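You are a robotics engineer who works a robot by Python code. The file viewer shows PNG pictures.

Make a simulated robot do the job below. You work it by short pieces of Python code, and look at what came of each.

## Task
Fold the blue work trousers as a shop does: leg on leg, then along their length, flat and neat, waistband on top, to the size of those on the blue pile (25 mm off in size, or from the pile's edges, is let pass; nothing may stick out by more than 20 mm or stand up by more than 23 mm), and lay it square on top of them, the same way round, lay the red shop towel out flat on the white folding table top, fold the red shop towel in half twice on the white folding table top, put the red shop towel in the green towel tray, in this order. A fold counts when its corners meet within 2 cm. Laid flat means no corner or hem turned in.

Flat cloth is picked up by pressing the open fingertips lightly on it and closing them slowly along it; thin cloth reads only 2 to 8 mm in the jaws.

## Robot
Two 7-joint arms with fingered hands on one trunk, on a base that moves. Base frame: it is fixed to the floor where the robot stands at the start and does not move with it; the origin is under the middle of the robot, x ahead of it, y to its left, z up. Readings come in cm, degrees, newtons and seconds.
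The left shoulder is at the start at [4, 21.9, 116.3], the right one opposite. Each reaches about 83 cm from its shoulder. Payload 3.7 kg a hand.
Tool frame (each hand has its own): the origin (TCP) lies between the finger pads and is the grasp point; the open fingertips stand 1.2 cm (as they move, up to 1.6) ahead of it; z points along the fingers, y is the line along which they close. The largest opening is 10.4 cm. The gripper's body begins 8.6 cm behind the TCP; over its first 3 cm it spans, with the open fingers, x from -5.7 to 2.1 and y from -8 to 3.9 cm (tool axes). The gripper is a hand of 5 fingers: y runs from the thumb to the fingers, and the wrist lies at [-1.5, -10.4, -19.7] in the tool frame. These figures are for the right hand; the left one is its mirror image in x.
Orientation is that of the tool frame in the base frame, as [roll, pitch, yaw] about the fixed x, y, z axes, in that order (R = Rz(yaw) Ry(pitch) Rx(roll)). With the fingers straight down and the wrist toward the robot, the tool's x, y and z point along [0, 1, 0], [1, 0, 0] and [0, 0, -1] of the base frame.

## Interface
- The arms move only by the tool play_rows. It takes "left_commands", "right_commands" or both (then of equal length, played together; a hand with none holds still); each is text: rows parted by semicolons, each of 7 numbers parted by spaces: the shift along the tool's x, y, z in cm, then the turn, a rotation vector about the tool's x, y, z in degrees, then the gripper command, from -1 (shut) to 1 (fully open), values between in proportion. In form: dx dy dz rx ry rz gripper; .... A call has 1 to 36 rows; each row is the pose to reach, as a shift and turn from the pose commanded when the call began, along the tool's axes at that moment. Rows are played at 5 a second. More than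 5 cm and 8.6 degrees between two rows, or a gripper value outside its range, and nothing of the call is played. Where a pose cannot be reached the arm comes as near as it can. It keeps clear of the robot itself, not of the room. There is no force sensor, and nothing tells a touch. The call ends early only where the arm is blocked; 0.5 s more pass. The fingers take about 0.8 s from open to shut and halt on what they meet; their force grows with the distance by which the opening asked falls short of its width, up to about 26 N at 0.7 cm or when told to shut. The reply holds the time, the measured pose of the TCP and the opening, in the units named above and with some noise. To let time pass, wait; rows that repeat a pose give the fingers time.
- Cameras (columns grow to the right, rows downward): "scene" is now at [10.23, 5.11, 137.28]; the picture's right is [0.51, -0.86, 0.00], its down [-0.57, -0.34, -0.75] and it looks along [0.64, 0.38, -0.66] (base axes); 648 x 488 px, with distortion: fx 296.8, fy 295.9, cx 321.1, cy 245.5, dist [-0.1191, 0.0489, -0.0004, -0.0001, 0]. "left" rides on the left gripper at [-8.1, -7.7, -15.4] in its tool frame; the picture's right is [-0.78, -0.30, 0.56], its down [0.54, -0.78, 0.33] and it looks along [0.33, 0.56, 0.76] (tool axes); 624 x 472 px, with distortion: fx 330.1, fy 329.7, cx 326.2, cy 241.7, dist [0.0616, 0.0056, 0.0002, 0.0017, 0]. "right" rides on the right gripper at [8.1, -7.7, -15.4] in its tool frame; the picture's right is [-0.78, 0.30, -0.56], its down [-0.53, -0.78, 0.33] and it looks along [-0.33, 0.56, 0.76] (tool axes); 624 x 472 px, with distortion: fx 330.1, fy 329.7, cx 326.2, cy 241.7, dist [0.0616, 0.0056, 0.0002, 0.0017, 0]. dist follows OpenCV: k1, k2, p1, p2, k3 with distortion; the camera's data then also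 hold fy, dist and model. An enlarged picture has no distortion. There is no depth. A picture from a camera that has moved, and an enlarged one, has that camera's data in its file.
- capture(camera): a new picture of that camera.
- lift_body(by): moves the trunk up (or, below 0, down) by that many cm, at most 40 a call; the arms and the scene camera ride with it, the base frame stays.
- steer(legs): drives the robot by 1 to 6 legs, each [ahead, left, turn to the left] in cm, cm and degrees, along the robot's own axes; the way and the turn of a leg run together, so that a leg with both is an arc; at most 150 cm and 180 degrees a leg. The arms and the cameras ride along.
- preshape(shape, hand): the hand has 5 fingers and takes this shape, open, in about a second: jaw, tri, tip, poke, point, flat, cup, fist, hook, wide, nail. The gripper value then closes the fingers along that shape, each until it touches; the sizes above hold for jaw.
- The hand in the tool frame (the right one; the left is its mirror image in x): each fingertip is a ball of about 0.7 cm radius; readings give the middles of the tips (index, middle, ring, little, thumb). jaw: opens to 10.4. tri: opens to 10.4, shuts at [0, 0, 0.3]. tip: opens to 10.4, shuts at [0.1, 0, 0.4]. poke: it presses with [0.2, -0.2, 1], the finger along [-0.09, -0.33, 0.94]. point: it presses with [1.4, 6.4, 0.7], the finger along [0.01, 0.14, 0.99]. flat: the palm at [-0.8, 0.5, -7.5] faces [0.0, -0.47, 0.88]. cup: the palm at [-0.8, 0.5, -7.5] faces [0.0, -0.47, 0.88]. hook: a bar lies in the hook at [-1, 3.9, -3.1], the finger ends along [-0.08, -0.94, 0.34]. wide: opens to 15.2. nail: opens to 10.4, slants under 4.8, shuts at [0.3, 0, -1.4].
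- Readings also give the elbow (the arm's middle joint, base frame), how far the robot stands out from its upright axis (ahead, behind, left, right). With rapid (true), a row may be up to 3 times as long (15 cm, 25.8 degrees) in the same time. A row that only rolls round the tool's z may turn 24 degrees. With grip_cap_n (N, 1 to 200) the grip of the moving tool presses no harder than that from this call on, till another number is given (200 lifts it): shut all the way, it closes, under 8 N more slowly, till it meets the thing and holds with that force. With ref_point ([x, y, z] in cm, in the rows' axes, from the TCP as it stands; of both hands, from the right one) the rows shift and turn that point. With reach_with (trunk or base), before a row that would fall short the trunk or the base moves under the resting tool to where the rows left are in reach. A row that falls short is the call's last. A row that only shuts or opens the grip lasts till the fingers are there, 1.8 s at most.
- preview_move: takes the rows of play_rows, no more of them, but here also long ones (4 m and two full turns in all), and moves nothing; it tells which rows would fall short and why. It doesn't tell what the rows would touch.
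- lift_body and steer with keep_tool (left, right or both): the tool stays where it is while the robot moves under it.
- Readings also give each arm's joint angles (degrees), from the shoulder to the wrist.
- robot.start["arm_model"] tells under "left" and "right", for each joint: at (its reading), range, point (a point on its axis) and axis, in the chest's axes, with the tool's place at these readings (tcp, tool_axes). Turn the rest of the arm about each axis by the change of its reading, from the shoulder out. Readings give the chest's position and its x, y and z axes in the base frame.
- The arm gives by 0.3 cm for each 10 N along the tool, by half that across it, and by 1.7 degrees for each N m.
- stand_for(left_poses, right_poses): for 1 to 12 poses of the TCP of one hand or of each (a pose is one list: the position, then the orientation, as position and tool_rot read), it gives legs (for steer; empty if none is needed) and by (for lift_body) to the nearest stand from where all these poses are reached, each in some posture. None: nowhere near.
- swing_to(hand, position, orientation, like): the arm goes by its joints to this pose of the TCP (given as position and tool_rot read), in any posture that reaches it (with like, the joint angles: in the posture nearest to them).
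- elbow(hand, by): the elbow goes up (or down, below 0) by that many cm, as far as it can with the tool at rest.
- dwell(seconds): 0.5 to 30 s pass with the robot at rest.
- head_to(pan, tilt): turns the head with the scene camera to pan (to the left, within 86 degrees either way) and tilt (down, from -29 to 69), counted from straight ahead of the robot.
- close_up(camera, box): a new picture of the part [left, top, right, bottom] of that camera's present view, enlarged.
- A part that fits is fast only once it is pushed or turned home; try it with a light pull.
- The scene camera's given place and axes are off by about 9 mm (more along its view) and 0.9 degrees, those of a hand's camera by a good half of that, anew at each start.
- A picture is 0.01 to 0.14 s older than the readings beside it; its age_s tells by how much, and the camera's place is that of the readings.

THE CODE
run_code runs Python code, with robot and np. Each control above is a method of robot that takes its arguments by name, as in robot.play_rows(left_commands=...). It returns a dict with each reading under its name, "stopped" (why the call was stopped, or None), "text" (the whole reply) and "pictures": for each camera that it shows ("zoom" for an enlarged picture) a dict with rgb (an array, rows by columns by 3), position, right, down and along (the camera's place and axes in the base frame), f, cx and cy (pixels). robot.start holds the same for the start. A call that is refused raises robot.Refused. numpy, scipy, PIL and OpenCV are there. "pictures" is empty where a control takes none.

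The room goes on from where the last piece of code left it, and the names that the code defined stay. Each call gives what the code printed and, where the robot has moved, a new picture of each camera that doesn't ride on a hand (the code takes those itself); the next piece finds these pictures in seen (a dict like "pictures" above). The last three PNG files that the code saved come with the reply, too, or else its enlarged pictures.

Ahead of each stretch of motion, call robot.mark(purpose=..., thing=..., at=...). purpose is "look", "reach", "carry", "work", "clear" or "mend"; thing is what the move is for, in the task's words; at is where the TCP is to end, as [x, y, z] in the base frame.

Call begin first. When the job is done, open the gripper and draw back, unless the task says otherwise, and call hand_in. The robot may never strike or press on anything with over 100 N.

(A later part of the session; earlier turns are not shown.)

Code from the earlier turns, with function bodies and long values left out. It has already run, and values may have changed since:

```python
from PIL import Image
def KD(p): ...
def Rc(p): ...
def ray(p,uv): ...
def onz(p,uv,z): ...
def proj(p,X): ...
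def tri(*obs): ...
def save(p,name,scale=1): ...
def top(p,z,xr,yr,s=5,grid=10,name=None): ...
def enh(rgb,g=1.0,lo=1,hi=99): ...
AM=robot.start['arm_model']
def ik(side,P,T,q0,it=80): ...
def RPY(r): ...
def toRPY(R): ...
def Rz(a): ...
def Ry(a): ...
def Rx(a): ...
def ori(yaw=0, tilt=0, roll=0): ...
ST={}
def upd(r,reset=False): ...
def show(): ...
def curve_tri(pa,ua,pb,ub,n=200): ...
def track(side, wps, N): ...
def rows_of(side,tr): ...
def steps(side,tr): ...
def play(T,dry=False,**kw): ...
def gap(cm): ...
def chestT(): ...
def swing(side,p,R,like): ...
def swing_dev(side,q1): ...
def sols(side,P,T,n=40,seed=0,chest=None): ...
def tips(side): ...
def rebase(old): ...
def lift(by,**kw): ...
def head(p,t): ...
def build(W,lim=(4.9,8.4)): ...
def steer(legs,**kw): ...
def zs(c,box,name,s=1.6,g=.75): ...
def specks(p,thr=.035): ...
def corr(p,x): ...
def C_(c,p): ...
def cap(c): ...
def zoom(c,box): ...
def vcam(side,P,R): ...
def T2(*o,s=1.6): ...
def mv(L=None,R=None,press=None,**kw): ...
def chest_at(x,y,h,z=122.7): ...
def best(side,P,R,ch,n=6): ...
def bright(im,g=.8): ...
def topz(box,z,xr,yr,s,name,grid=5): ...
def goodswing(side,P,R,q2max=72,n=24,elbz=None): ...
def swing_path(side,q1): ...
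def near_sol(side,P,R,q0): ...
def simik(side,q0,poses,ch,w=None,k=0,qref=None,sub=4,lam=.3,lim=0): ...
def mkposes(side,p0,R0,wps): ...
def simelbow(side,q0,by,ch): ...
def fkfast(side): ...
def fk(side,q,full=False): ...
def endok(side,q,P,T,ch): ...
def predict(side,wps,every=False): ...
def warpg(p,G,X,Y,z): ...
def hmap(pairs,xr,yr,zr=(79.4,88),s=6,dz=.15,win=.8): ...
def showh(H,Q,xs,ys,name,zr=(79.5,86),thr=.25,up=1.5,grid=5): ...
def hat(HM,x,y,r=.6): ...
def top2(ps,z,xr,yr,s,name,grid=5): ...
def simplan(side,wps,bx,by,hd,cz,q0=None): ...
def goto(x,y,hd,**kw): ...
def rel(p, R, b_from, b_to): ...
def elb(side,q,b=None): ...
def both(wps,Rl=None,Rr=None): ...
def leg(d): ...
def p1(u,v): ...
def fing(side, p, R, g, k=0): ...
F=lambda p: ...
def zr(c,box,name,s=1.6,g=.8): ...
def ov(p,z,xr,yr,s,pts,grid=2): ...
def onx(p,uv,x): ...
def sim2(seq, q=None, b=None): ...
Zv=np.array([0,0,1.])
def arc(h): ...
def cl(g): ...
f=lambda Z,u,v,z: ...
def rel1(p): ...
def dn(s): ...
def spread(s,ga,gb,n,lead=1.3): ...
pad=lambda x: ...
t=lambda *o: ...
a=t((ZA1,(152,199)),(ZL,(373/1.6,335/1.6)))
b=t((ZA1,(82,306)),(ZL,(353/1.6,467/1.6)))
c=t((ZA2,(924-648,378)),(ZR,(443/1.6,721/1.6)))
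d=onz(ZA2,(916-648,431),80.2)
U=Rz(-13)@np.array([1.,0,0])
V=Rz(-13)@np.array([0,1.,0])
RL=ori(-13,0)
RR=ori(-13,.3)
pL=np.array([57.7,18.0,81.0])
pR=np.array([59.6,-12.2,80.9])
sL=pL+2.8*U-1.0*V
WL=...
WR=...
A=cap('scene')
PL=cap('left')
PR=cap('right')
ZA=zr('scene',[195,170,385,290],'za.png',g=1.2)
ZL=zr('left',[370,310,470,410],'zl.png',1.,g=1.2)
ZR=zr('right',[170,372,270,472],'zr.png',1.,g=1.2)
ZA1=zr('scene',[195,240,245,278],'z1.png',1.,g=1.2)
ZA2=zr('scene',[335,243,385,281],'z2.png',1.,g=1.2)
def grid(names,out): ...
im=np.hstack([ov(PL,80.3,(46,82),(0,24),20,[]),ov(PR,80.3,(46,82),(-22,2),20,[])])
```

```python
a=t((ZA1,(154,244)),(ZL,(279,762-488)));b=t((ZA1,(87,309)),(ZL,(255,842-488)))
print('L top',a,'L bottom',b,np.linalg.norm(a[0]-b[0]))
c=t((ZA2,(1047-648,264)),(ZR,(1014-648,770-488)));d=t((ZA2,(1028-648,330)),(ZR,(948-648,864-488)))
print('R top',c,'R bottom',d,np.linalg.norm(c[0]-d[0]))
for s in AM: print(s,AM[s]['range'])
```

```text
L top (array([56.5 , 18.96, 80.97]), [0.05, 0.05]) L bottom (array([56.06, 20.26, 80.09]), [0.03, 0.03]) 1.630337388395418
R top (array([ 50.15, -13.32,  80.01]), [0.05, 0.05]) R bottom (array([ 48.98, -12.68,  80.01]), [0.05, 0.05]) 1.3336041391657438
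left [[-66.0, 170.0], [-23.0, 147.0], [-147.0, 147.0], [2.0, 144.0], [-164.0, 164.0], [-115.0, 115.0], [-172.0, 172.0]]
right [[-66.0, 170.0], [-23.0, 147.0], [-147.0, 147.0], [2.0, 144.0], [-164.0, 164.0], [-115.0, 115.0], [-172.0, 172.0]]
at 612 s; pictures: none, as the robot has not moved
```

```python
U=Rz(-12)@np.array([1.,0,0]);V=Rz(-12)@np.array([0,1.,0])
O=np.array([49.0,-12.7,0])   # bottom near-right corner
def P(u,v,z): return O+u*U+v*V+Zv*z
for nm,X in dict(A=[56.06,20.26,0],A2=[56.5,18.96,0],B2=[50.15,-13.32,0],FR=[71.4,-17.7,0],FL=[77.5,15.3,0]).items(): print(nm,((np.array(X)-O)@np.c_[U,V]).round(2))
def plan2(uL,uR,tL=25,tR=-10):
    WL=[(12,P(uL,2.2,86),ori(-102,0),None),(16,P(uL,2.2,81),ori(-102,0),None),(22,P(uL,9,88),ori(-102,5),None),(27,P(uL,17,90),ori(-102,12),None),(36,P(uL,28,82.5),ori(-102,tL),None),(42,P(uL,35,82),ori(-102,0),None)]
    WR=[(12,P(uR,2.2,86),ori(78,0),None),(16,P(uR,2.2,81),ori(78,0),None),(22,P(uR,9,88),ori(78,0),None),(27,P(uR,17,90),ori(78,tR/2),None),(36,P(uR,28,82.5),ori(78,tR),None),(42,P(uR,35,82),ori(78,0),None)]
    return WL,WR
b0=np.array((*ST['robot x, y, heading'],ST['chest position'][2]))
for uL,uR in((3.3,19),(19,3.3)):
    WL,WR=plan2(uL,uR)
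    for b in (b0,b0+[0,0,0,7],b0+[6,0,0,7],b0+[6,3,-9,7]):
        print(uL,uR,b.round(1))
        for s,W in(('left',WL),('right',WR)):
            p0,R0_=np.array(ST[s+'_position']),RPY(ST[s+'_tool_rot'])
            e,m,qq,Q=simplan(s,W,*b);print('  ',s,round(e,1),m.astype(int),'grip q',Q[15].round().astype(int),'end q',Q[35].round().astype(int),elb(s,Q[15],b),elb(s,Q[35],b))
```

```text
A [ 0.05 33.71]
A2 [ 0.75 32.53]
B2 [ 1.25 -0.37]
FR [22.95 -0.23]
FL [22.06 33.31]
3.3 19 [  7.7   3.8  -3.2 110.1]
   left 0.0 [88 30 65 31 38 36 88] grip q [ 78   7 -80  75  97 -64 -37] end q [ 72  32 -68  84 113 -69 -55] [ 44.3  25.4 103.8] [ 40.7  38.9 102.4]
   right 59.4 [65  0 28  0 15 28 85] grip q [ 84  27 -86  49 118 -70 -65] end q [ 90   1 -88  25 116 -74 -61] [ 39.  -32.8 107.2] [ 42.5 -18.7 110.1]
3.3 19 [  7.7   3.8  -3.2 117.1]
   left 0.0 [88 28 61 31 38 40 78] grip q [ 72   6 -84  71  95 -58 -42] end q [ 66  31 -72  81 112 -64 -62] [ 43.4  24.9 107.5] [ 39.9  38.6 106.6]
   right 63.0 [12  0  0  0 10 19 35] grip q [ 78  24 -87  44 119 -65 -72] end q [ 83  -2 -89  20 117 -69 -67] [ 39.1 -31.5 110.9] [ 42.2 -17.4 113.5]
3.3 19 [ 13.7   3.8  -3.2 117.1]
   left 0.0 [88 32 56 30 36 44 82] grip q [ 72  10 -88  87  89 -53 -28] end q [ 66  38 -76  98 109 -56 -53] [ 49.4  27.1 107.5] [ 44.1  42.  107.1]
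   right 34.6 [73  0 38  0 40 36 84] grip q [ 79  38 -92  70 117 -56 -60] end q [ 86  16 -96  60 113 -57 -46] [ 41.5 -37.8 111.9] [ 47.1 -27.3 114.5]
3.3 19 [ 13.7   6.8 -12.2 117.1]
   left 0.0 [88 38 56 30 32 44 83] grip q [ 71  16 -89  90  84 -50 -21] end q [ 61  51 -75 103 113 -50 -57] [ 52.6  27.6 107.2] [ 45.8  46.2 107.4]
   right 44.6 [73  0 42  0 28 35 78] grip q [ 80  27 -89  61 116 -61 -62] end q [ 81  13 -90  51 116 -62 -61] [ 38.4 -34.3 111.9] [ 42.4 -27.3 112.3]
19 3.3 [  7.7   3.8  -3.2 110.1]
   left 115.6 [0 0 0 0 0 0 0] grip q [ 86   6 -69  56 132 -77 -56] end q [ 82  26 -82  68 132 -65 -67] [ 44.9  25.1 108.8] [ 42.9  35.6 106.6]
   right 0.0 [73 14 45 26 55 35 84] grip q [ 89  49 -97 102 109 -51 -37] end q [ 96  24 -98  90 106 -54 -20] [ 31.6 -42.6 109.6] [ 39.6 -31.6 112.9]
19 3.3 [  7.7   3.8  -3.2 117.1]
   left 110.6 [0 0 0 0 0 0 0] grip q [  82   19 -102   57  132  -96  -65] end q [ 170  127  130  133  164   58 -172] [ 43.8  32.1 112.7] [12.3 49.7 97. ]
   right 0.0 [73 11 41 26 56 35 84] grip q [  84   47 -102   99  108  -44  -42] end q [  91   23 -103   89  103  -46  -22] [ 32.1 -41.9 114.2] [ 39.9 -31.  117. ]
19 3.3 [ 13.7   3.8  -3.2 117.1]
   left 110.4 [0 0 0 0 0 0 0] grip q [ 76 -19 -75  14 103 -69 -75] end q [  96    3 -146   41 -163  -64 -105] [ 46.9  11.3 110.5] [ 50.8  24.2 119.1]
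   right 0.0 [73 17 36 22 64 35 84] grip q [  88   54 -109  113  100  -38  -32] end q [  94   27 -107  104   94  -42   -7] [ 35.5 -44.1 115.6] [ 44.9 -33.1 118.4]
19 3.3 [ 13.7   6.8 -12.2 117.1]
   left 0.0 [88 12 64 17 41 32 71] grip q [ 73  -6 -76  29 101 -64 -65] end q [ 66  26 -64  54 114 -71 -76] [ 50.7  15.4 108.5] [ 51.6  33.4 106.2]
   right 0.0 [73 11 39 24 57 35 84] grip q [  87   47 -104  106  105  -43  -36] end q [  88   31 -104  102  102  -42  -28] [ 31.2 -41.9 115.3] [ 37.5 -36.1 115.9]
at 612 s; pictures: none, as the robot has not moved
```

```python
def trial(b,uL,uR,tL=25,tR=-10):
    WL,WR=plan2(uL,uR,tL,tR);out=[]
    for s,W in(('left',WL),('right',WR)):
        # arms turn first (riding with the base), so start from present joints
        e,m,qq,Q=simplan(s,W,*b);out.append((round(e,1),int(m.min()),int(m.argmin()),int(Q[:,1].max()),int(Q[:,3].min())))
    return out
for uL,uR in((3.3,19),(19,3.3)):
    for bx in (16,20,23):
        for by,hd in((3,-3),(3,-12),(7,-12),(-1,0),(7,0)):
            print(uL,bx,by,hd,trial((bx,by,hd,112),uL,uR))
```

```text
3.3 16 3 -3 [(0.0, 28, 3, 56, 91), (4.8, 0, 1, 50, 2)]
3.3 16 3 -12 [(0.0, 27, 4, 70, 99), (15.7, 0, 1, 44, 2)]
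3.3 16 7 -12 [(0.0, 29, 3, 65, 95), (8.3, 0, 1, 46, 2)]
3.3 16 -1 0 [(0.0, 28, 3, 55, 86), (4.8, 0, 1, 49, 2)]
3.3 16 7 0 [(0.0, 24, 1, 51, 83), (0.0, 18, 1, 55, 36)]
3.3 20 3 -3 [(0.0, 25, 3, 61, 101), (0.0, 13, 1, 52, 41)]
3.3 20 3 -12 [(0.0, 21, 3, 76, 108), (5.9, 0, 1, 46, 18)]
3.3 20 7 -12 [(0.0, 23, 3, 70, 102), (0.0, 3, 1, 48, 29)]
3.3 20 -1 0 [(0.0, 25, 3, 61, 96), (0.0, 9, 1, 52, 35)]
3.3 20 7 0 [(0.0, 25, 1, 51, 91), (0.0, 26, 1, 59, 56)]
3.3 23 3 -3 [(0.0, 22, 3, 65, 106), (0.0, 18, 1, 55, 55)]
3.3 23 3 -12 [(0.0, 14, 3, 80, 113), (0.0, 3, 1, 47, 37)]
3.3 23 7 -12 [(0.0, 17, 3, 74, 107), (0.0, 11, 1, 50, 48)]
3.3 23 -1 0 [(0.0, 21, 3, 66, 103), (0.0, 15, 1, 54, 51)]
3.3 23 7 0 [(0.0, 24, 3, 55, 97), (0.0, 25, 3, 62, 67)]
19 16 3 -3 [(0.0, 14, 1, 50, 33), (0.0, 19, 1, 58, 75)]
19 16 3 -12 [(0.0, 31, 1, 50, 52), (0.0, 8, 1, 50, 65)]
19 16 7 -12 [(0.0, 22, 1, 50, 44), (0.0, 15, 1, 53, 72)]
19 16 -1 0 [(0.0, 14, 3, 50, 16), (0.0, 16, 1, 55, 70)]
19 16 7 0 [(20.2, 0, 1, 50, 2), (0.0, 18, 3, 68, 86)]
19 20 3 -3 [(0.0, 21, 1, 50, 55), (0.0, 13, 3, 61, 85)]
19 20 3 -12 [(0.0, 31, 3, 51, 68), (0.0, 10, 1, 52, 76)]
19 20 7 -12 [(0.0, 28, 1, 50, 60), (0.0, 17, 1, 57, 83)]
19 20 -1 0 [(0.0, 24, 1, 51, 49), (0.0, 11, 3, 58, 80)]
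19 20 7 0 [(0.0, 6, 1, 50, 37), (0.0, 12, 3, 73, 95)]
19 23 3 -3 [(0.0, 24, 1, 50, 66), (0.0, 8, 3, 64, 91)]
19 23 3 -12 [(0.0, 31, 3, 55, 77), (0.0, 11, 1, 55, 83)]
19 23 7 -12 [(0.0, 30, 1, 50, 69), (0.0, 15, 3, 60, 90)]
19 23 -1 0 [(0.0, 27, 1, 51, 62), (0.0, 6, 3, 60, 86)]
19 23 7 0 [(0.0, 12, 1, 50, 51), (0.0, 7, 3, 77, 101)]
at 612 s; pictures: none, as the robot has not moved
```

```python
gL=P(3.4,2.05,80.7);gR=P(19.0,2.15,80.7)
RgL=ori(-102,-1.5);RgR=ori(78,4.5)
robot.mark(purpose='reach',thing='right edge of the red shop towel',at=list(gL))
r=goto(20,7,0)
show()
WL=[(12,gL+Zv*6.5,RgL,gap(5.2))];WR=[(12,gR+Zv*6.5,RgR,gap(5.2))]
q=sim2([('arm',WL,WR)])
mv(WL,WR,dry=True)
```

```text
left [71.58, 24.53, 89.99] [179.8, 0.2, 79.8] gap 2.98 q [81.9, 51.4, -80.5, 113.4, 56.9, -71.8, 54.8] elb [45.41, 52.8, 107.63] cmd [71.2  24.54 90.01]
right [70.34, -7.75, 89.78] [179.4, 0.0, 80.2] gap 7.0 q [97.4, 42.2, -100.0, 116.0, 54.6, -80.2, 88.6] elb [48.69, -34.54, 113.09] cmd [70.31 -7.64 89.86]
t 613.6 base [20.29, 7.19, -0.2] chest [20.63, 7.15, 110.02] stopped None
left 0.0 24 [ 80   1 -85  95  87 -60 -10] q2max 51.0 elb [ 55.9  27.3 104.8]
right 0.0 26 [ 88  60 -95  95 122 -56 -55] q2max 62.0 elb [ 41.9 -41.6 109.2]
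{'left': (np.float64(3.7), np.float64(8.37)), 'right': (np.float64(0.69), np.float64(8.01))} 17
every row is in reach
left fingertips at the last pose, as now bent (base frame): [[51.8, -13.4, 86.7], [53.5, -13.8, 86.7], [55.1, -14.3, 87.1], [56.5, -14.8, 88.3], [53.3, -9.2, 86.9]]
right fingertips at the last pose, as now bent (base frame): [[68.4, -10.4, 87.1], [70.1, -10.7, 87.1], [71.7, -11.0, 87.5], [73.1, -11.3, 88.8], [67.2, -18.7, 86.6]]
at 614 s; pictures: scene
```

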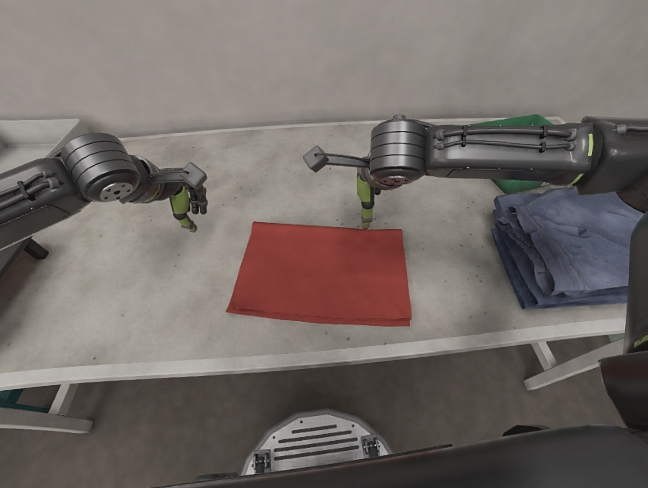

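```python
SB=cap('scene')
WL=[(17,gL+Zv*5.5,RgL,gap(5.2))];WR=[(13,gR+Zv*6.5,RgR,gap(5.2)),(17,gR+Zv*5.5,RgR,gap(5.2))]
r=mv(WL,WR)
show()
A=cap('scene');PL=cap('left');PR=cap('right')
Image.fromarray(np.hstack([PL['rgb'],PR['rgb']])).save('h.png')
def tipsat(side,p,R,g):
    sx=1 if side=='right' else -1
    T=np.array([[.6*sx,g/2+.72,.35],[-1.1*sx,g/2+.72,.4],[-2.8*sx,g/2+.75,0],[0,-g/2-.78,.25]]);return np.array(p)+T@R.T
pts=np.vstack([tipsat('left',gL,RgL,5.2),tipsat('right',gR,RgR,5.2)]);print(pts.round(2))
im=np.hstack([ov(PL,80.2,(46,76),(-22,-2),22,pts),ov(PR,80.2,(46,76),(-22,-2),22,pts)]);Image.fromarray(im).save('o.png')
```

```text
left [52.83, -11.36, 86.27] [-178.4, 0.2, -11.9] gap 5.09 q [78.9, 0.7, -85.4, 94.2, 85.5, -60.3, -10.8] elb [55.26, 27.53, 104.13] cmd [ 52.75 -11.4   86.2 ]
right [68.1, -14.72, 86.14] [175.5, -0.2, 167.6] gap 5.16 q [86.5, 60.1, -94.0, 94.5, 121.0, -55.3, -55.6] elb [41.71, -41.32, 109.16] cmd [ 68.03 -14.55  86.2 ]
t 618.9 base [20.29, 7.19, -0.2] chest [20.65, 6.87, 109.9] stopped None
[[ 51.48 -14.51  80.26]
 [ 53.14 -14.87  80.21]
 [ 54.79 -15.26  80.61]
 [ 53.46  -8.09  80.54]
 [ 68.14 -11.16  80.61]
 [ 69.8  -11.51  80.56]
 [ 71.46 -11.86  80.96]
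 [ 67.34 -17.82  80.19]]
at 619 s; pictures: scene, h.png, o.png
```

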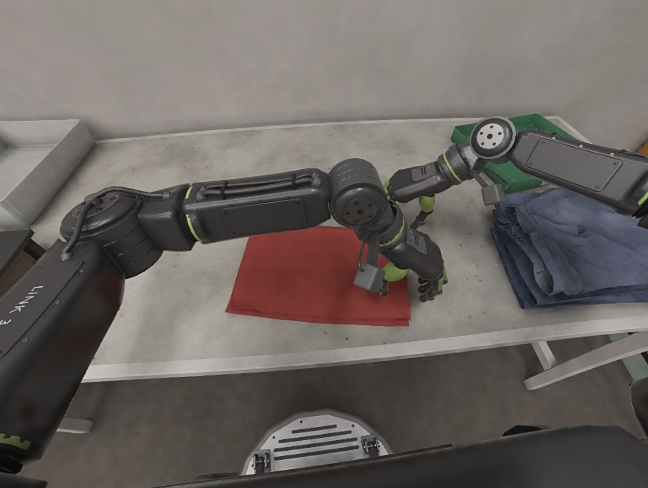

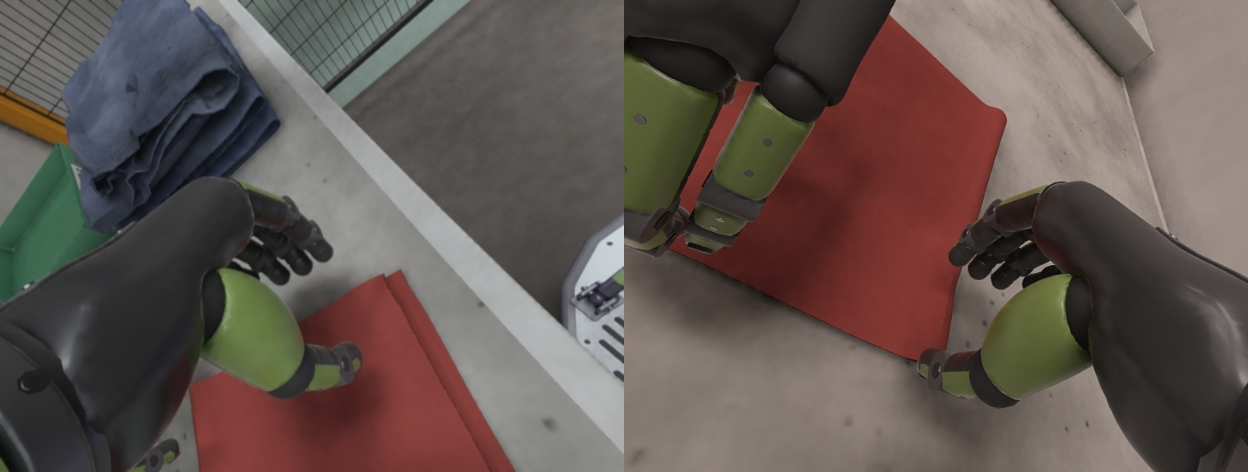

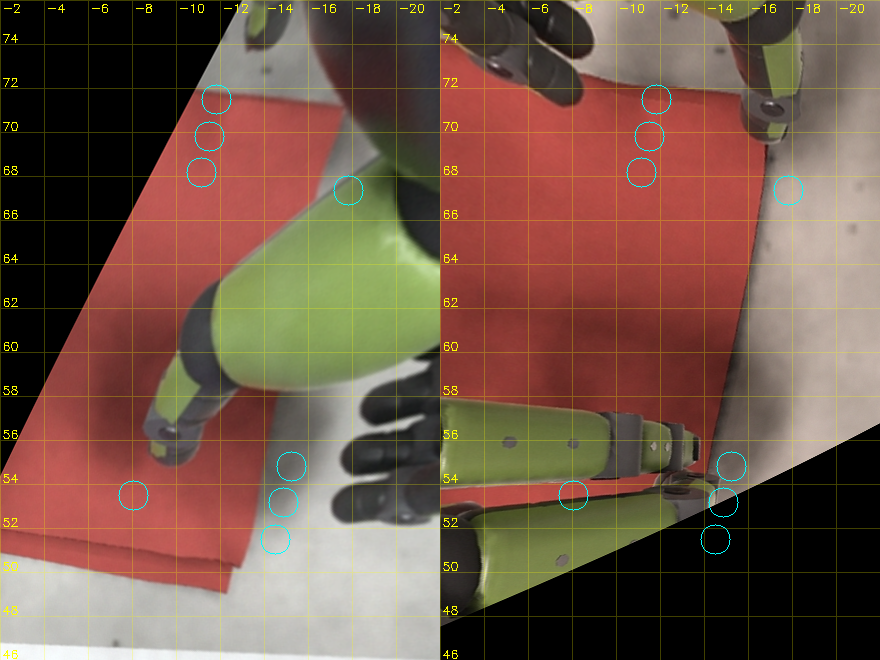

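```python
gL=P(3.5,2.05,80.7);gR=P(18.8,2.2,80.7)
dn=lambda g,R:[(4,g+Zv*1.2,R,gap(5.2)),(6,g,R,None)]
r=mv(dn(gL,RgL),dn(gR,RgR),press=True)
show();print(tips('left').round(2),tips('right').round(2))
ZL=zr('left',[270,200,470,400],'zl.png',1.2,g=1.1);ZR=zr('right',[160,200,360,400],'zr.png',1.2,g=1.1)
```

```text
left [52.87, -11.68, 81.19] [-179.0, -0.4, -12.1] gap 5.12 q [74.0, 0.6, -89.7, 91.7, 81.5, -55.2, -13.3] elb [54.62, 27.3, 101.49] cmd [ 52.85 -11.42  80.7 ]
right [67.84, -14.24, 81.43] [175.9, 0.5, 168.1] gap 5.22 q [80.2, 58.6, -94.3, 93.0, 119.0, -50.5, -59.2] elb [42.48, -40.71, 106.92] cmd [ 67.85 -14.46  80.7 ]
t 620.6 base [20.29, 7.19, -0.2] chest [20.39, 7.08, 110.13] stopped None
[[ 51.64 -14.59  80.73]
 [ 53.3  -15.04  80.7 ]
 [ 54.84 -15.48  81.08]
 [ 56.26 -16.07  82.33]
 [ 53.6   -8.31  80.95]] [[ 67.94 -10.8   81.23]
 [ 69.61 -11.14  81.33]
 [ 71.19 -11.34  81.65]
 [ 72.74 -11.74  82.95]
 [ 67.12 -17.62  80.87]]
at 621 s; pictures: scene, zl.png, zr.png
```

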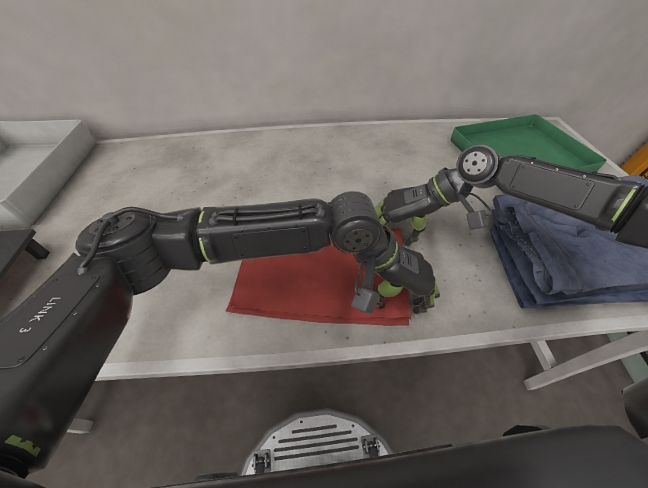

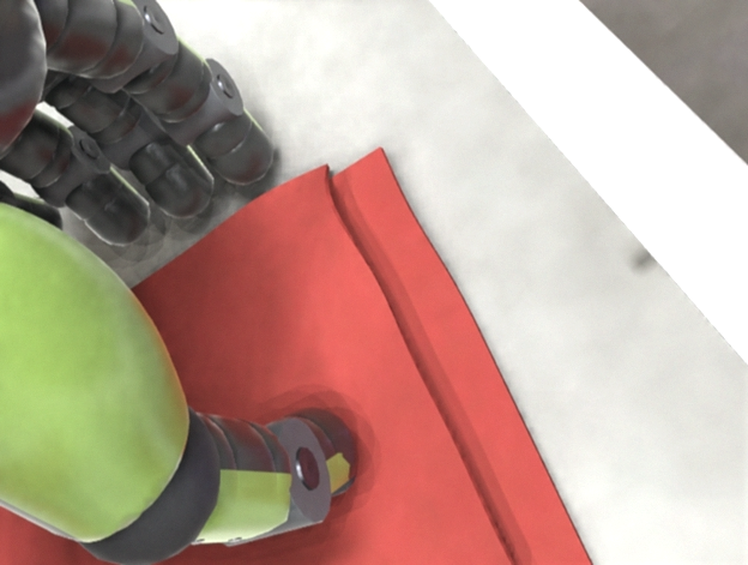

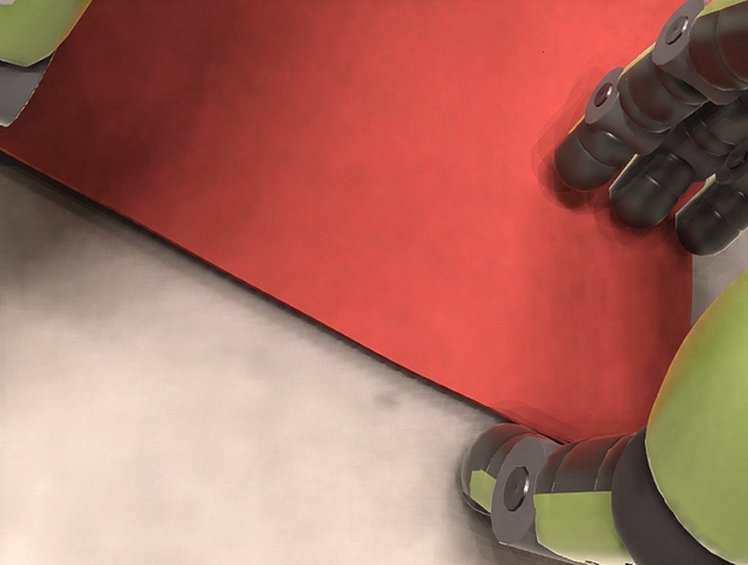

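```python
WL=[(k,gL,ori(-102,-1.5-1.0*k/6),gap(5.2-3.6*k/6)) for k in range(1,7)]
WR=[(k,gR+Zv*.1,ori(78,4.0+2.0*k/6),gap(5.2-3.6*k/6)) for k in range(1,7)]
r=mv(WL,WR,press=True)
show();print(tips('left').round(2),tips('right').round(2))
ZL=zr('left',[270,200,470,400],'zl.png',1.4,g=1.1);ZR=zr('right',[160,200,360,400],'zr.png',1.4,g=1.1)
ZA=zr('scene',[320,210,470,340],'za.png',g=1.1)
```

```text
left [52.97, -11.67, 81.22] [-178.3, -0.4, -12.2] gap 1.51 q [74.4, 0.2, -89.8, 91.4, 81.7, -55.9, -13.5] elb [54.93, 26.79, 101.61] cmd [ 52.85 -11.42  80.7 ]
right [67.85, -14.37, 81.03] [173.8, 0.2, 168.3] gap 1.49 q [78.5, 59.2, -93.1, 92.4, 121.6, -50.1, -62.3] elb [41.8, -41.01, 106.2] cmd [ 67.85 -14.46  80.8 ]
t 622.3 base [20.29, 7.19, -0.2] chest [20.35, 6.99, 109.99] stopped None
[[ 52.07 -12.83  80.86]
 [ 53.79 -13.25  80.87]
 [ 55.52 -13.24  81.12]
 [ 56.88 -13.76  82.44]
 [ 52.9  -11.51  81.5 ]] [[ 67.54 -12.93  80.9 ]
 [ 69.23 -13.33  80.82]
 [ 70.73 -13.91  81.07]
 [ 72.32 -14.21  82.38]
 [ 67.58 -14.39  81.19]]
at 623 s; pictures: scene, zl.png, zr.png, za.png
```

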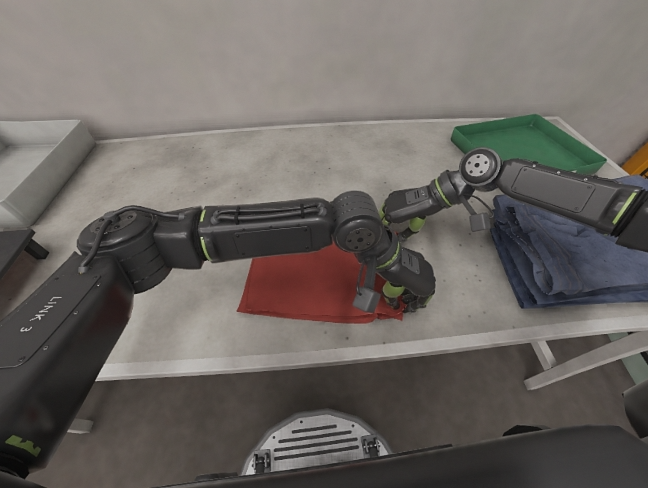

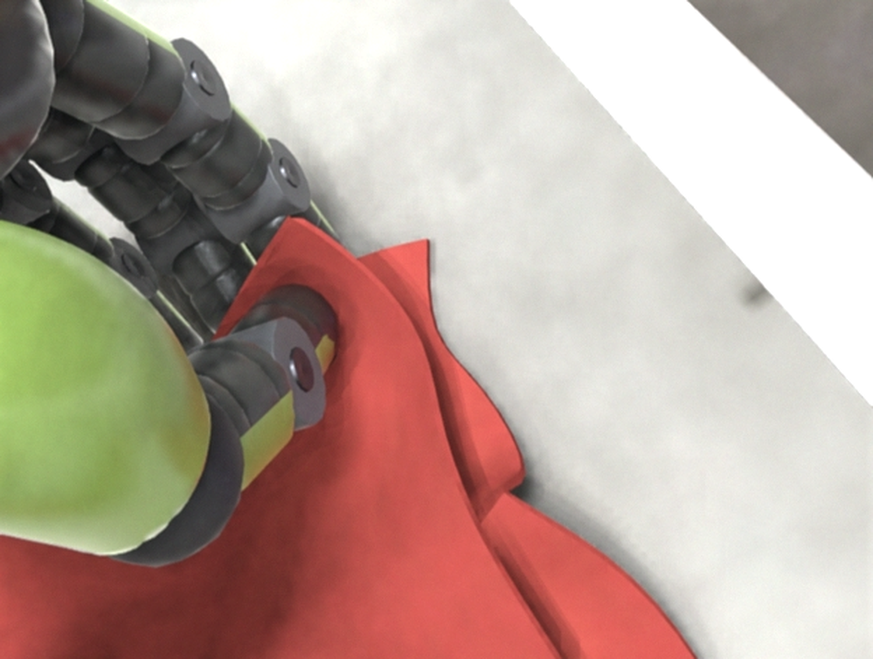

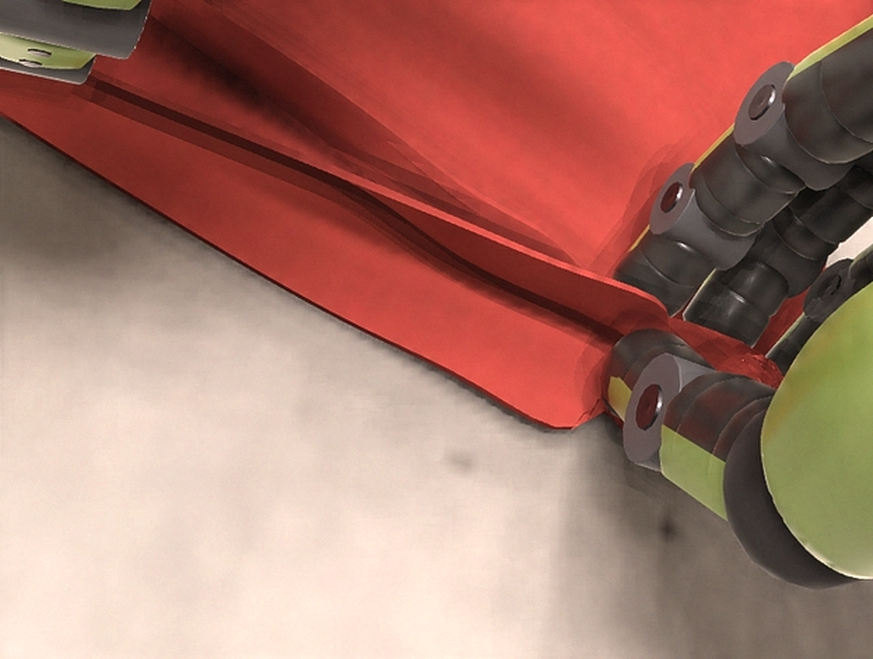

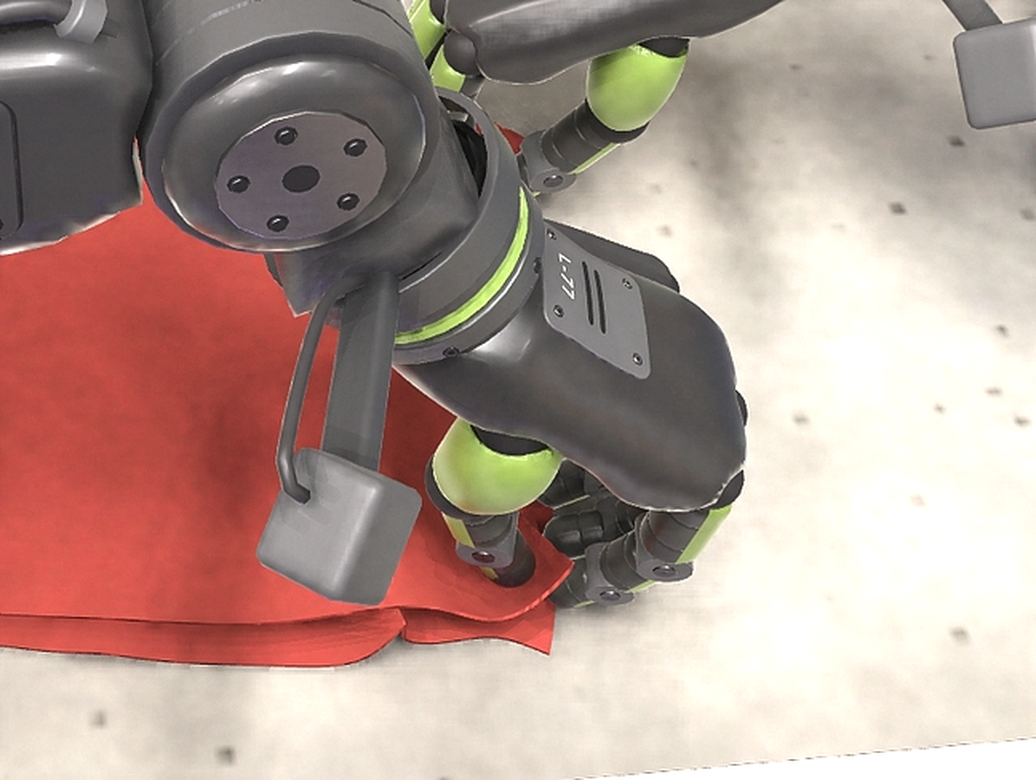

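```python
print('flap corner',t((ZL,(297/1.4,216/1.4)),(ZA,(574/1.6,562/1.6))))
print('bottom corner',t((ZL,(428/1.4,239/1.4)),(ZA,(550/1.6,655/1.6))))
print('buckle',t((ZL,(481/1.4,523/1.4)),(ZA,(402/1.6,612/1.6))))
A=cap('scene');PL=cap('left');PR=cap('right')
Image.fromarray(np.hstack([PL['rgb'],PR['rgb']])).save('h.png')
im=top(A,80.2,(42,82),(-24,26),18,2,'t.png')
Z2=zr('scene',[355,290,425,335],'za.png',g=1.1)
```

```text
flap corner (array([ 51.4 , -12.24,  82.61]), [0.36, 0.36])
bottom corner (array([ 50.35, -11.98,  79.17]), [0.0, 0.0])
buckle (array([53.49, -8.35, 76.48]), [0.08, 0.08])
at 623 s; pictures: h.png, t.png, za.png
```

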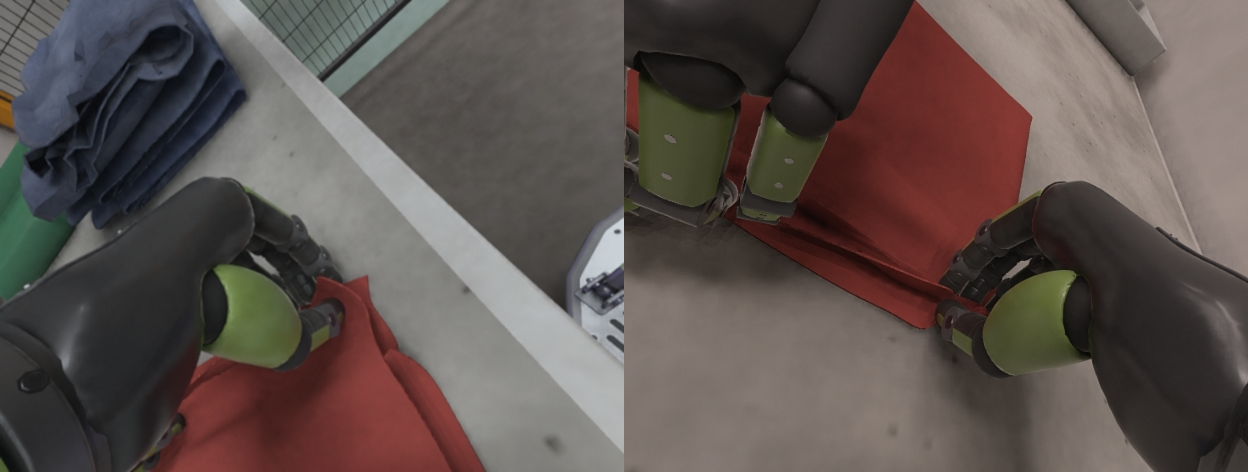

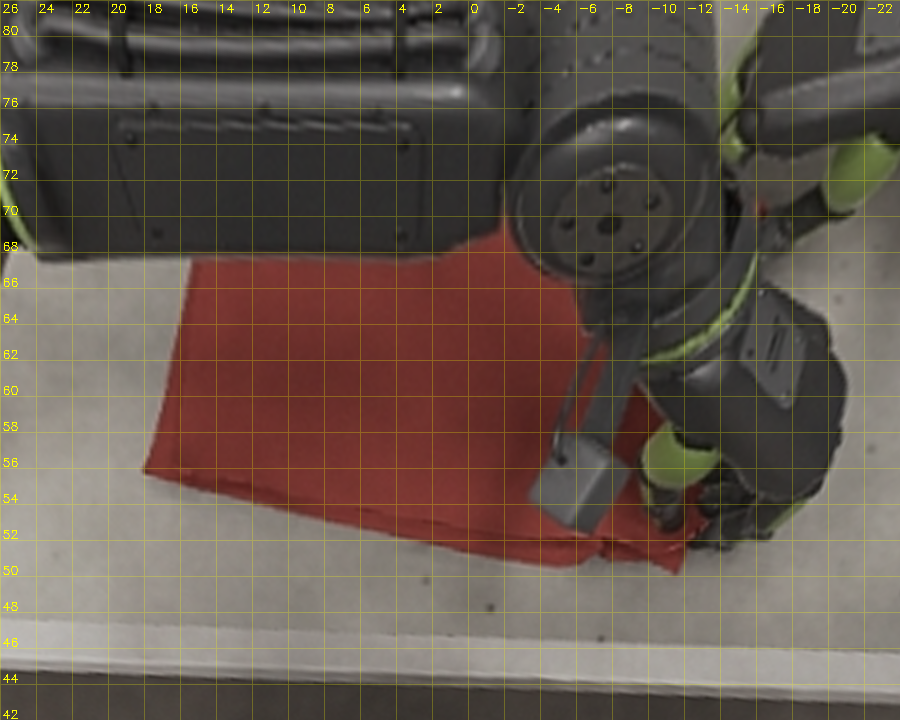

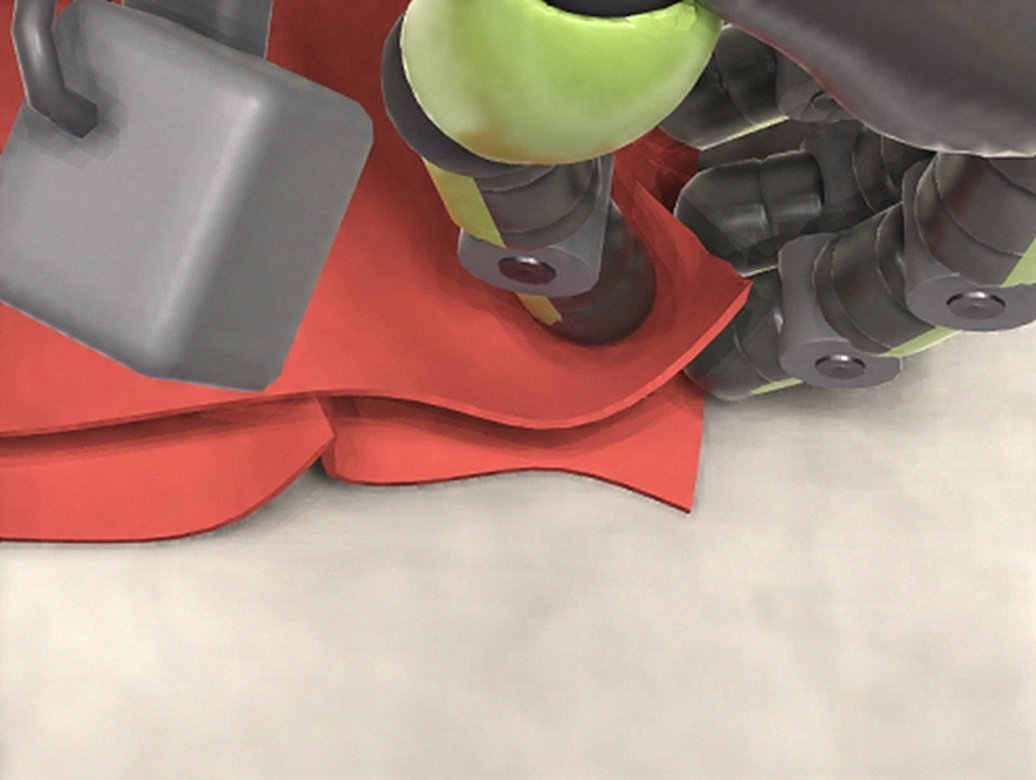

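```python
robot.mark(purpose='mend',thing='right edge of the red shop towel',at=list(gL-2.7*V-1.0*U))
cL=np.array([52.9,-11.6,81.2]);cR=np.array([67.85,-14.4,81.1])
RL=ori(-102,-6);RR=ori(78,6)
r=mv([(2,cL+Zv*.3,RL,-1),(3,cL+Zv*.3,RL,-1)],[(2,cR+Zv*.3,RR,-1),(3,cR+Zv*.3,RR,-1)],press=True,grip_cap_n=8)
print(ST['left_finger_gap'],ST['right_finger_gap'])
r=mv([(3,cL+Zv*1.5+1.2*V,RL,-1),(5,cL+Zv*1.1+2.1*V,RL,-1)],[(3,cR+Zv*1.5-1.0*V,RR,-1),(5,cR+Zv*1.1-1.8*V,RR,-1)],press=True)
show();print(tips('left').round(2),tips('right').round(2))
ZL=zr('left',[270,200,470,400],'zl.png',1.4,g=1.1);ZR=zr('right',[160,200,360,400],'zr.png',1.4,g=1.1)
Z2=zr('scene',[355,290,425,335],'za.png',g=1.1)
```

```text
0.62 0.75
left [53.27, -9.62, 82.24] [-173.9, -0.1, -12.0] gap 0.47 q [77.3, 1.2, -90.0, 93.2, 83.0, -59.9, -11.5] elb [55.4, 27.59, 103.28] cmd [53.34 -9.55 82.3 ]
right [67.4, -16.2, 82.31] [174.0, 0.1, 168.3] gap 0.8 q [81.0, 61.8, -94.7, 93.0, 123.6, -51.9, -64.0] elb [40.82, -41.54, 107.4] cmd [ 67.48 -16.16  82.2 ]
t 625.5 base [20.29, 7.19, -0.2] chest [20.61, 6.8, 110.22] stopped None
[[ 52.55 -10.28  81.73]
 [ 54.27 -10.61  81.85]
 [ 55.98 -10.51  82.17]
 [ 57.37 -11.2   83.43]
 [ 53.42  -9.04  82.24]] [[ 67.03 -15.05  82.07]
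 [ 68.72 -15.46  82.12]
 [ 70.17 -16.17  82.25]
 [ 71.65 -16.5   83.53]
 [ 67.08 -16.73  82.15]]
at 627 s; pictures: scene, zl.png, zr.png, za.png
```

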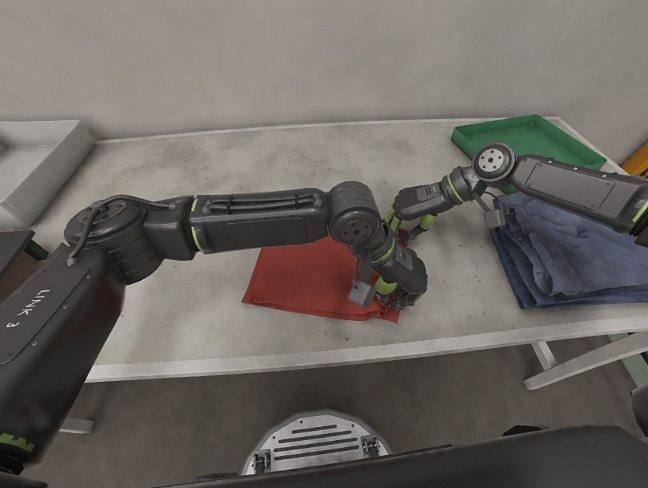

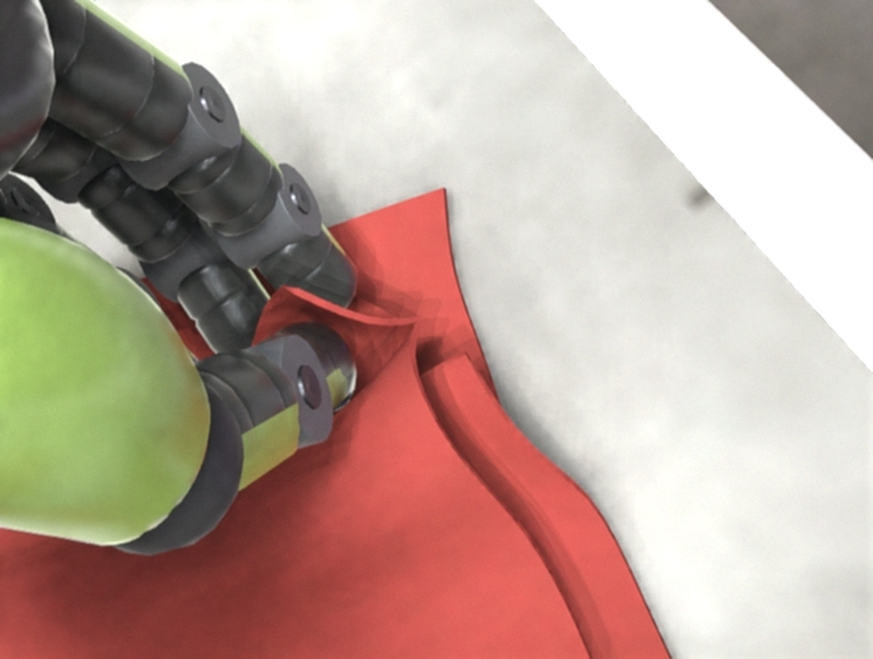

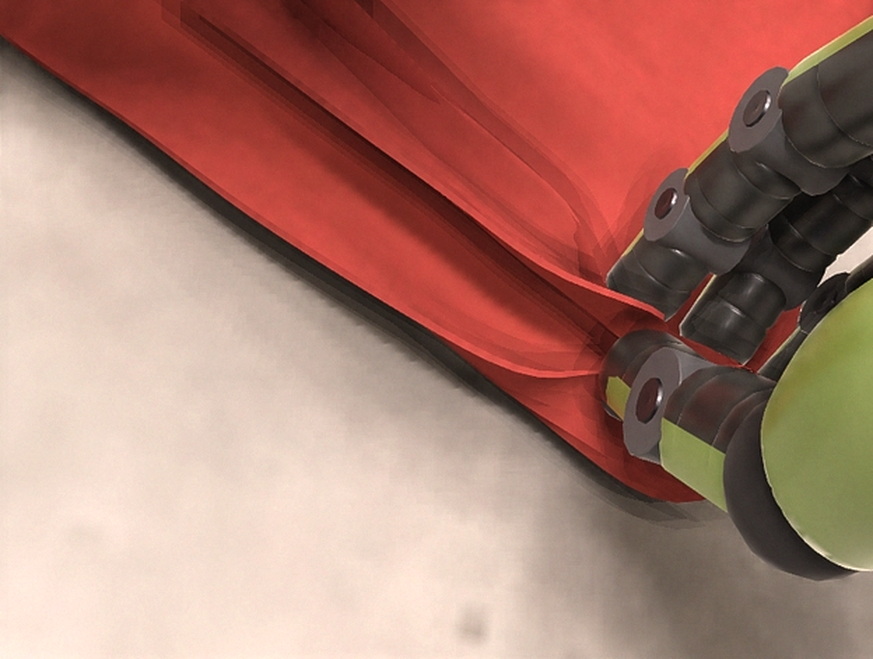

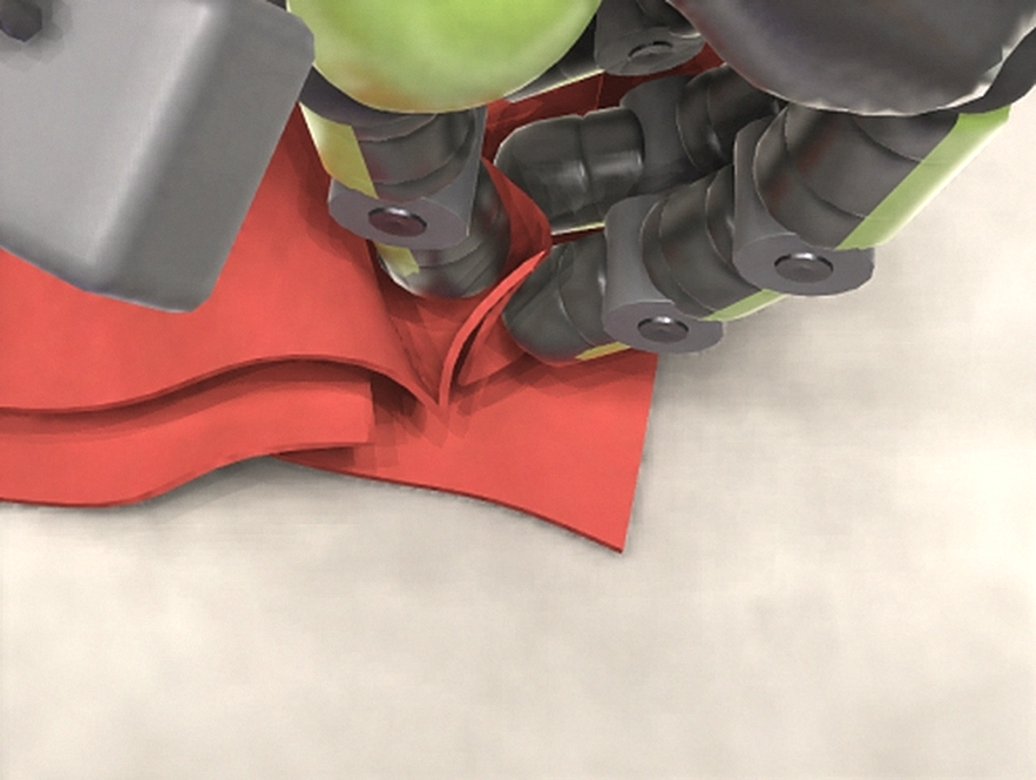

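```python
A=cap('scene');PL=cap('left');PR=cap('right')
Image.fromarray(np.hstack([PL['rgb'],PR['rgb']])).save('h.png')
im=top(A,80.2,(42,82),(-24,26),18,2,'t.png')
im=np.hstack([ov(PL,80.2,(46,80),(-22,4),18,tips('left')),ov(PR,80.2,(46,80),(-22,16),18,tips('right'))]);Image.fromarray(im).save('o.png')
```

```text
at 627 s; pictures: h.png, t.png, o.png
```

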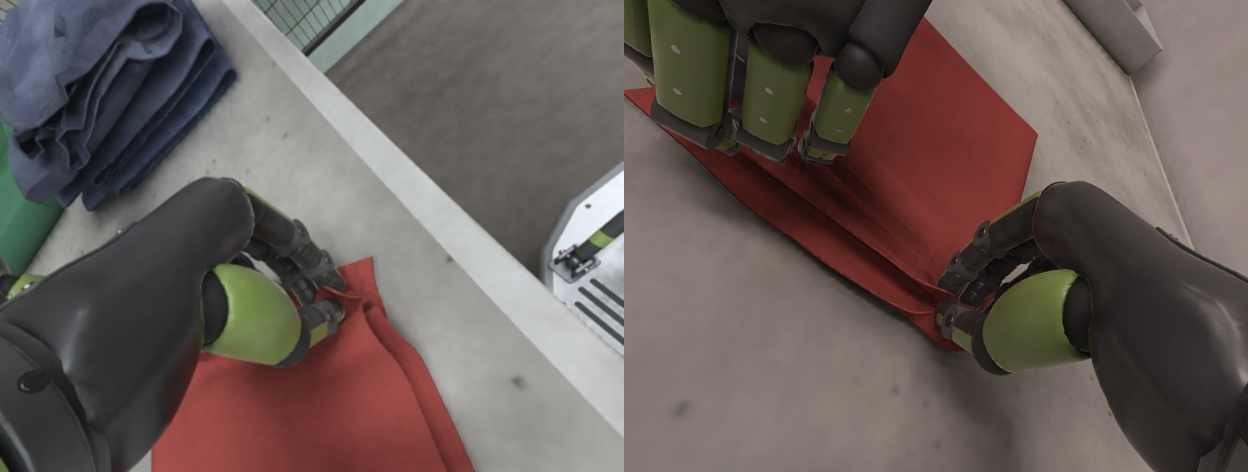

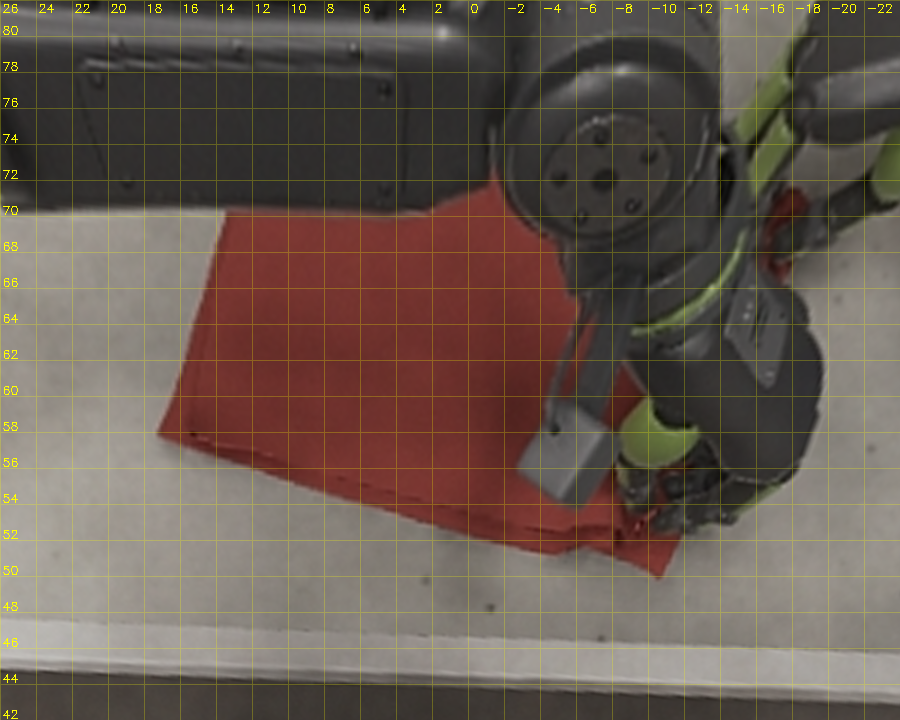

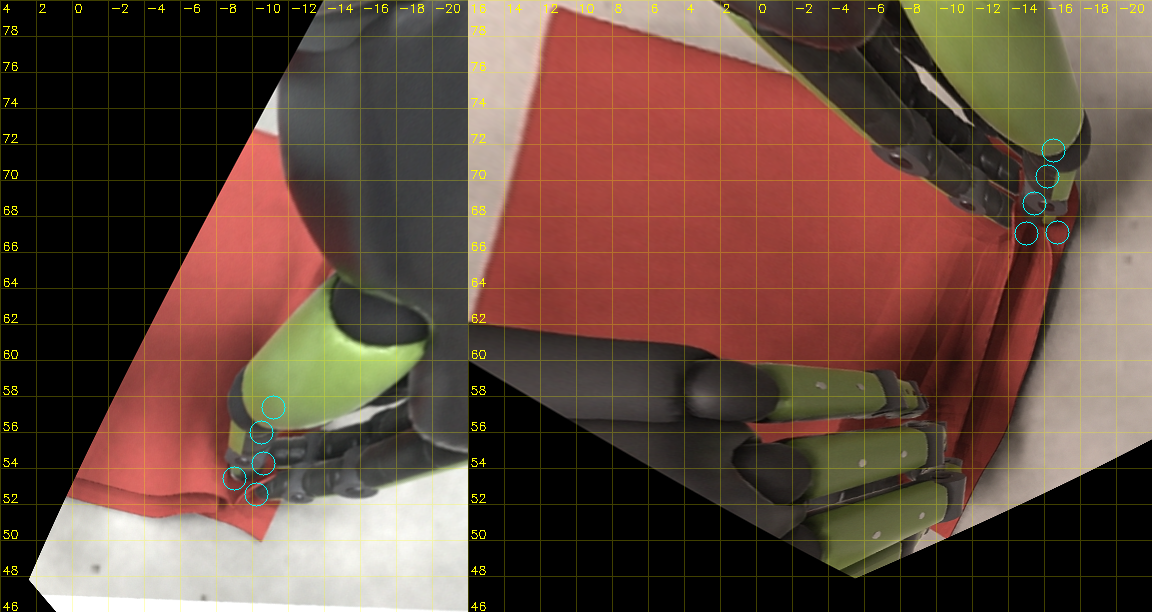

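```python
V2=Rz(-15)@np.array([0,1.,0]);U2=Rz(-15)@np.array([1.,0,0])
c=np.array([53.3,-9.6,81.1]);RL=ori(-102,-5)
r=mv([(2,c+Zv*.3,RL,-1),(3,c,RL,-1),(11,c-4.9*V2,RL,-1)],None,press=True)
show();print(tips('left').round(2))
ZL=zr('left',[270,200,500,430],'zl.png',1.4,g=1.1);ZR=zr('right',[60,130,360,430],'zr.png',1.4,g=1.1)
A=cap('scene');im=top(A,80.2,(42,82),(-24,26),18,2,'t.png')
```

```text
left [52.16, -14.46, 81.34] [-175.3, 0.0, -11.9] gap 0.56 q [75.3, -6.6, -90.3, 86.0, 80.9, -58.6, -10.8] elb [54.7, 23.53, 102.37] cmd [ 52.03 -14.33  81.1 ]
right [67.37, -16.16, 82.28] [174.1, 0.1, 168.4] gap 0.8 q [81.0, 61.7, -94.7, 93.0, 123.6, -51.9, -64.0] elb [40.82, -41.54, 107.4] cmd [ 67.48 -16.16  82.2 ]
t 629.1 base [20.29, 7.19, -0.2] chest [20.56, 6.83, 110.22] stopped None
[[ 51.49 -14.99  80.96]
 [ 53.06 -15.35  80.97]
 [ 54.88 -15.34  81.27]
 [ 56.27 -16.    82.54]
 [ 52.35 -13.74  81.27]]
at 629 s; pictures: scene, zl.png, zr.png, t.png
```

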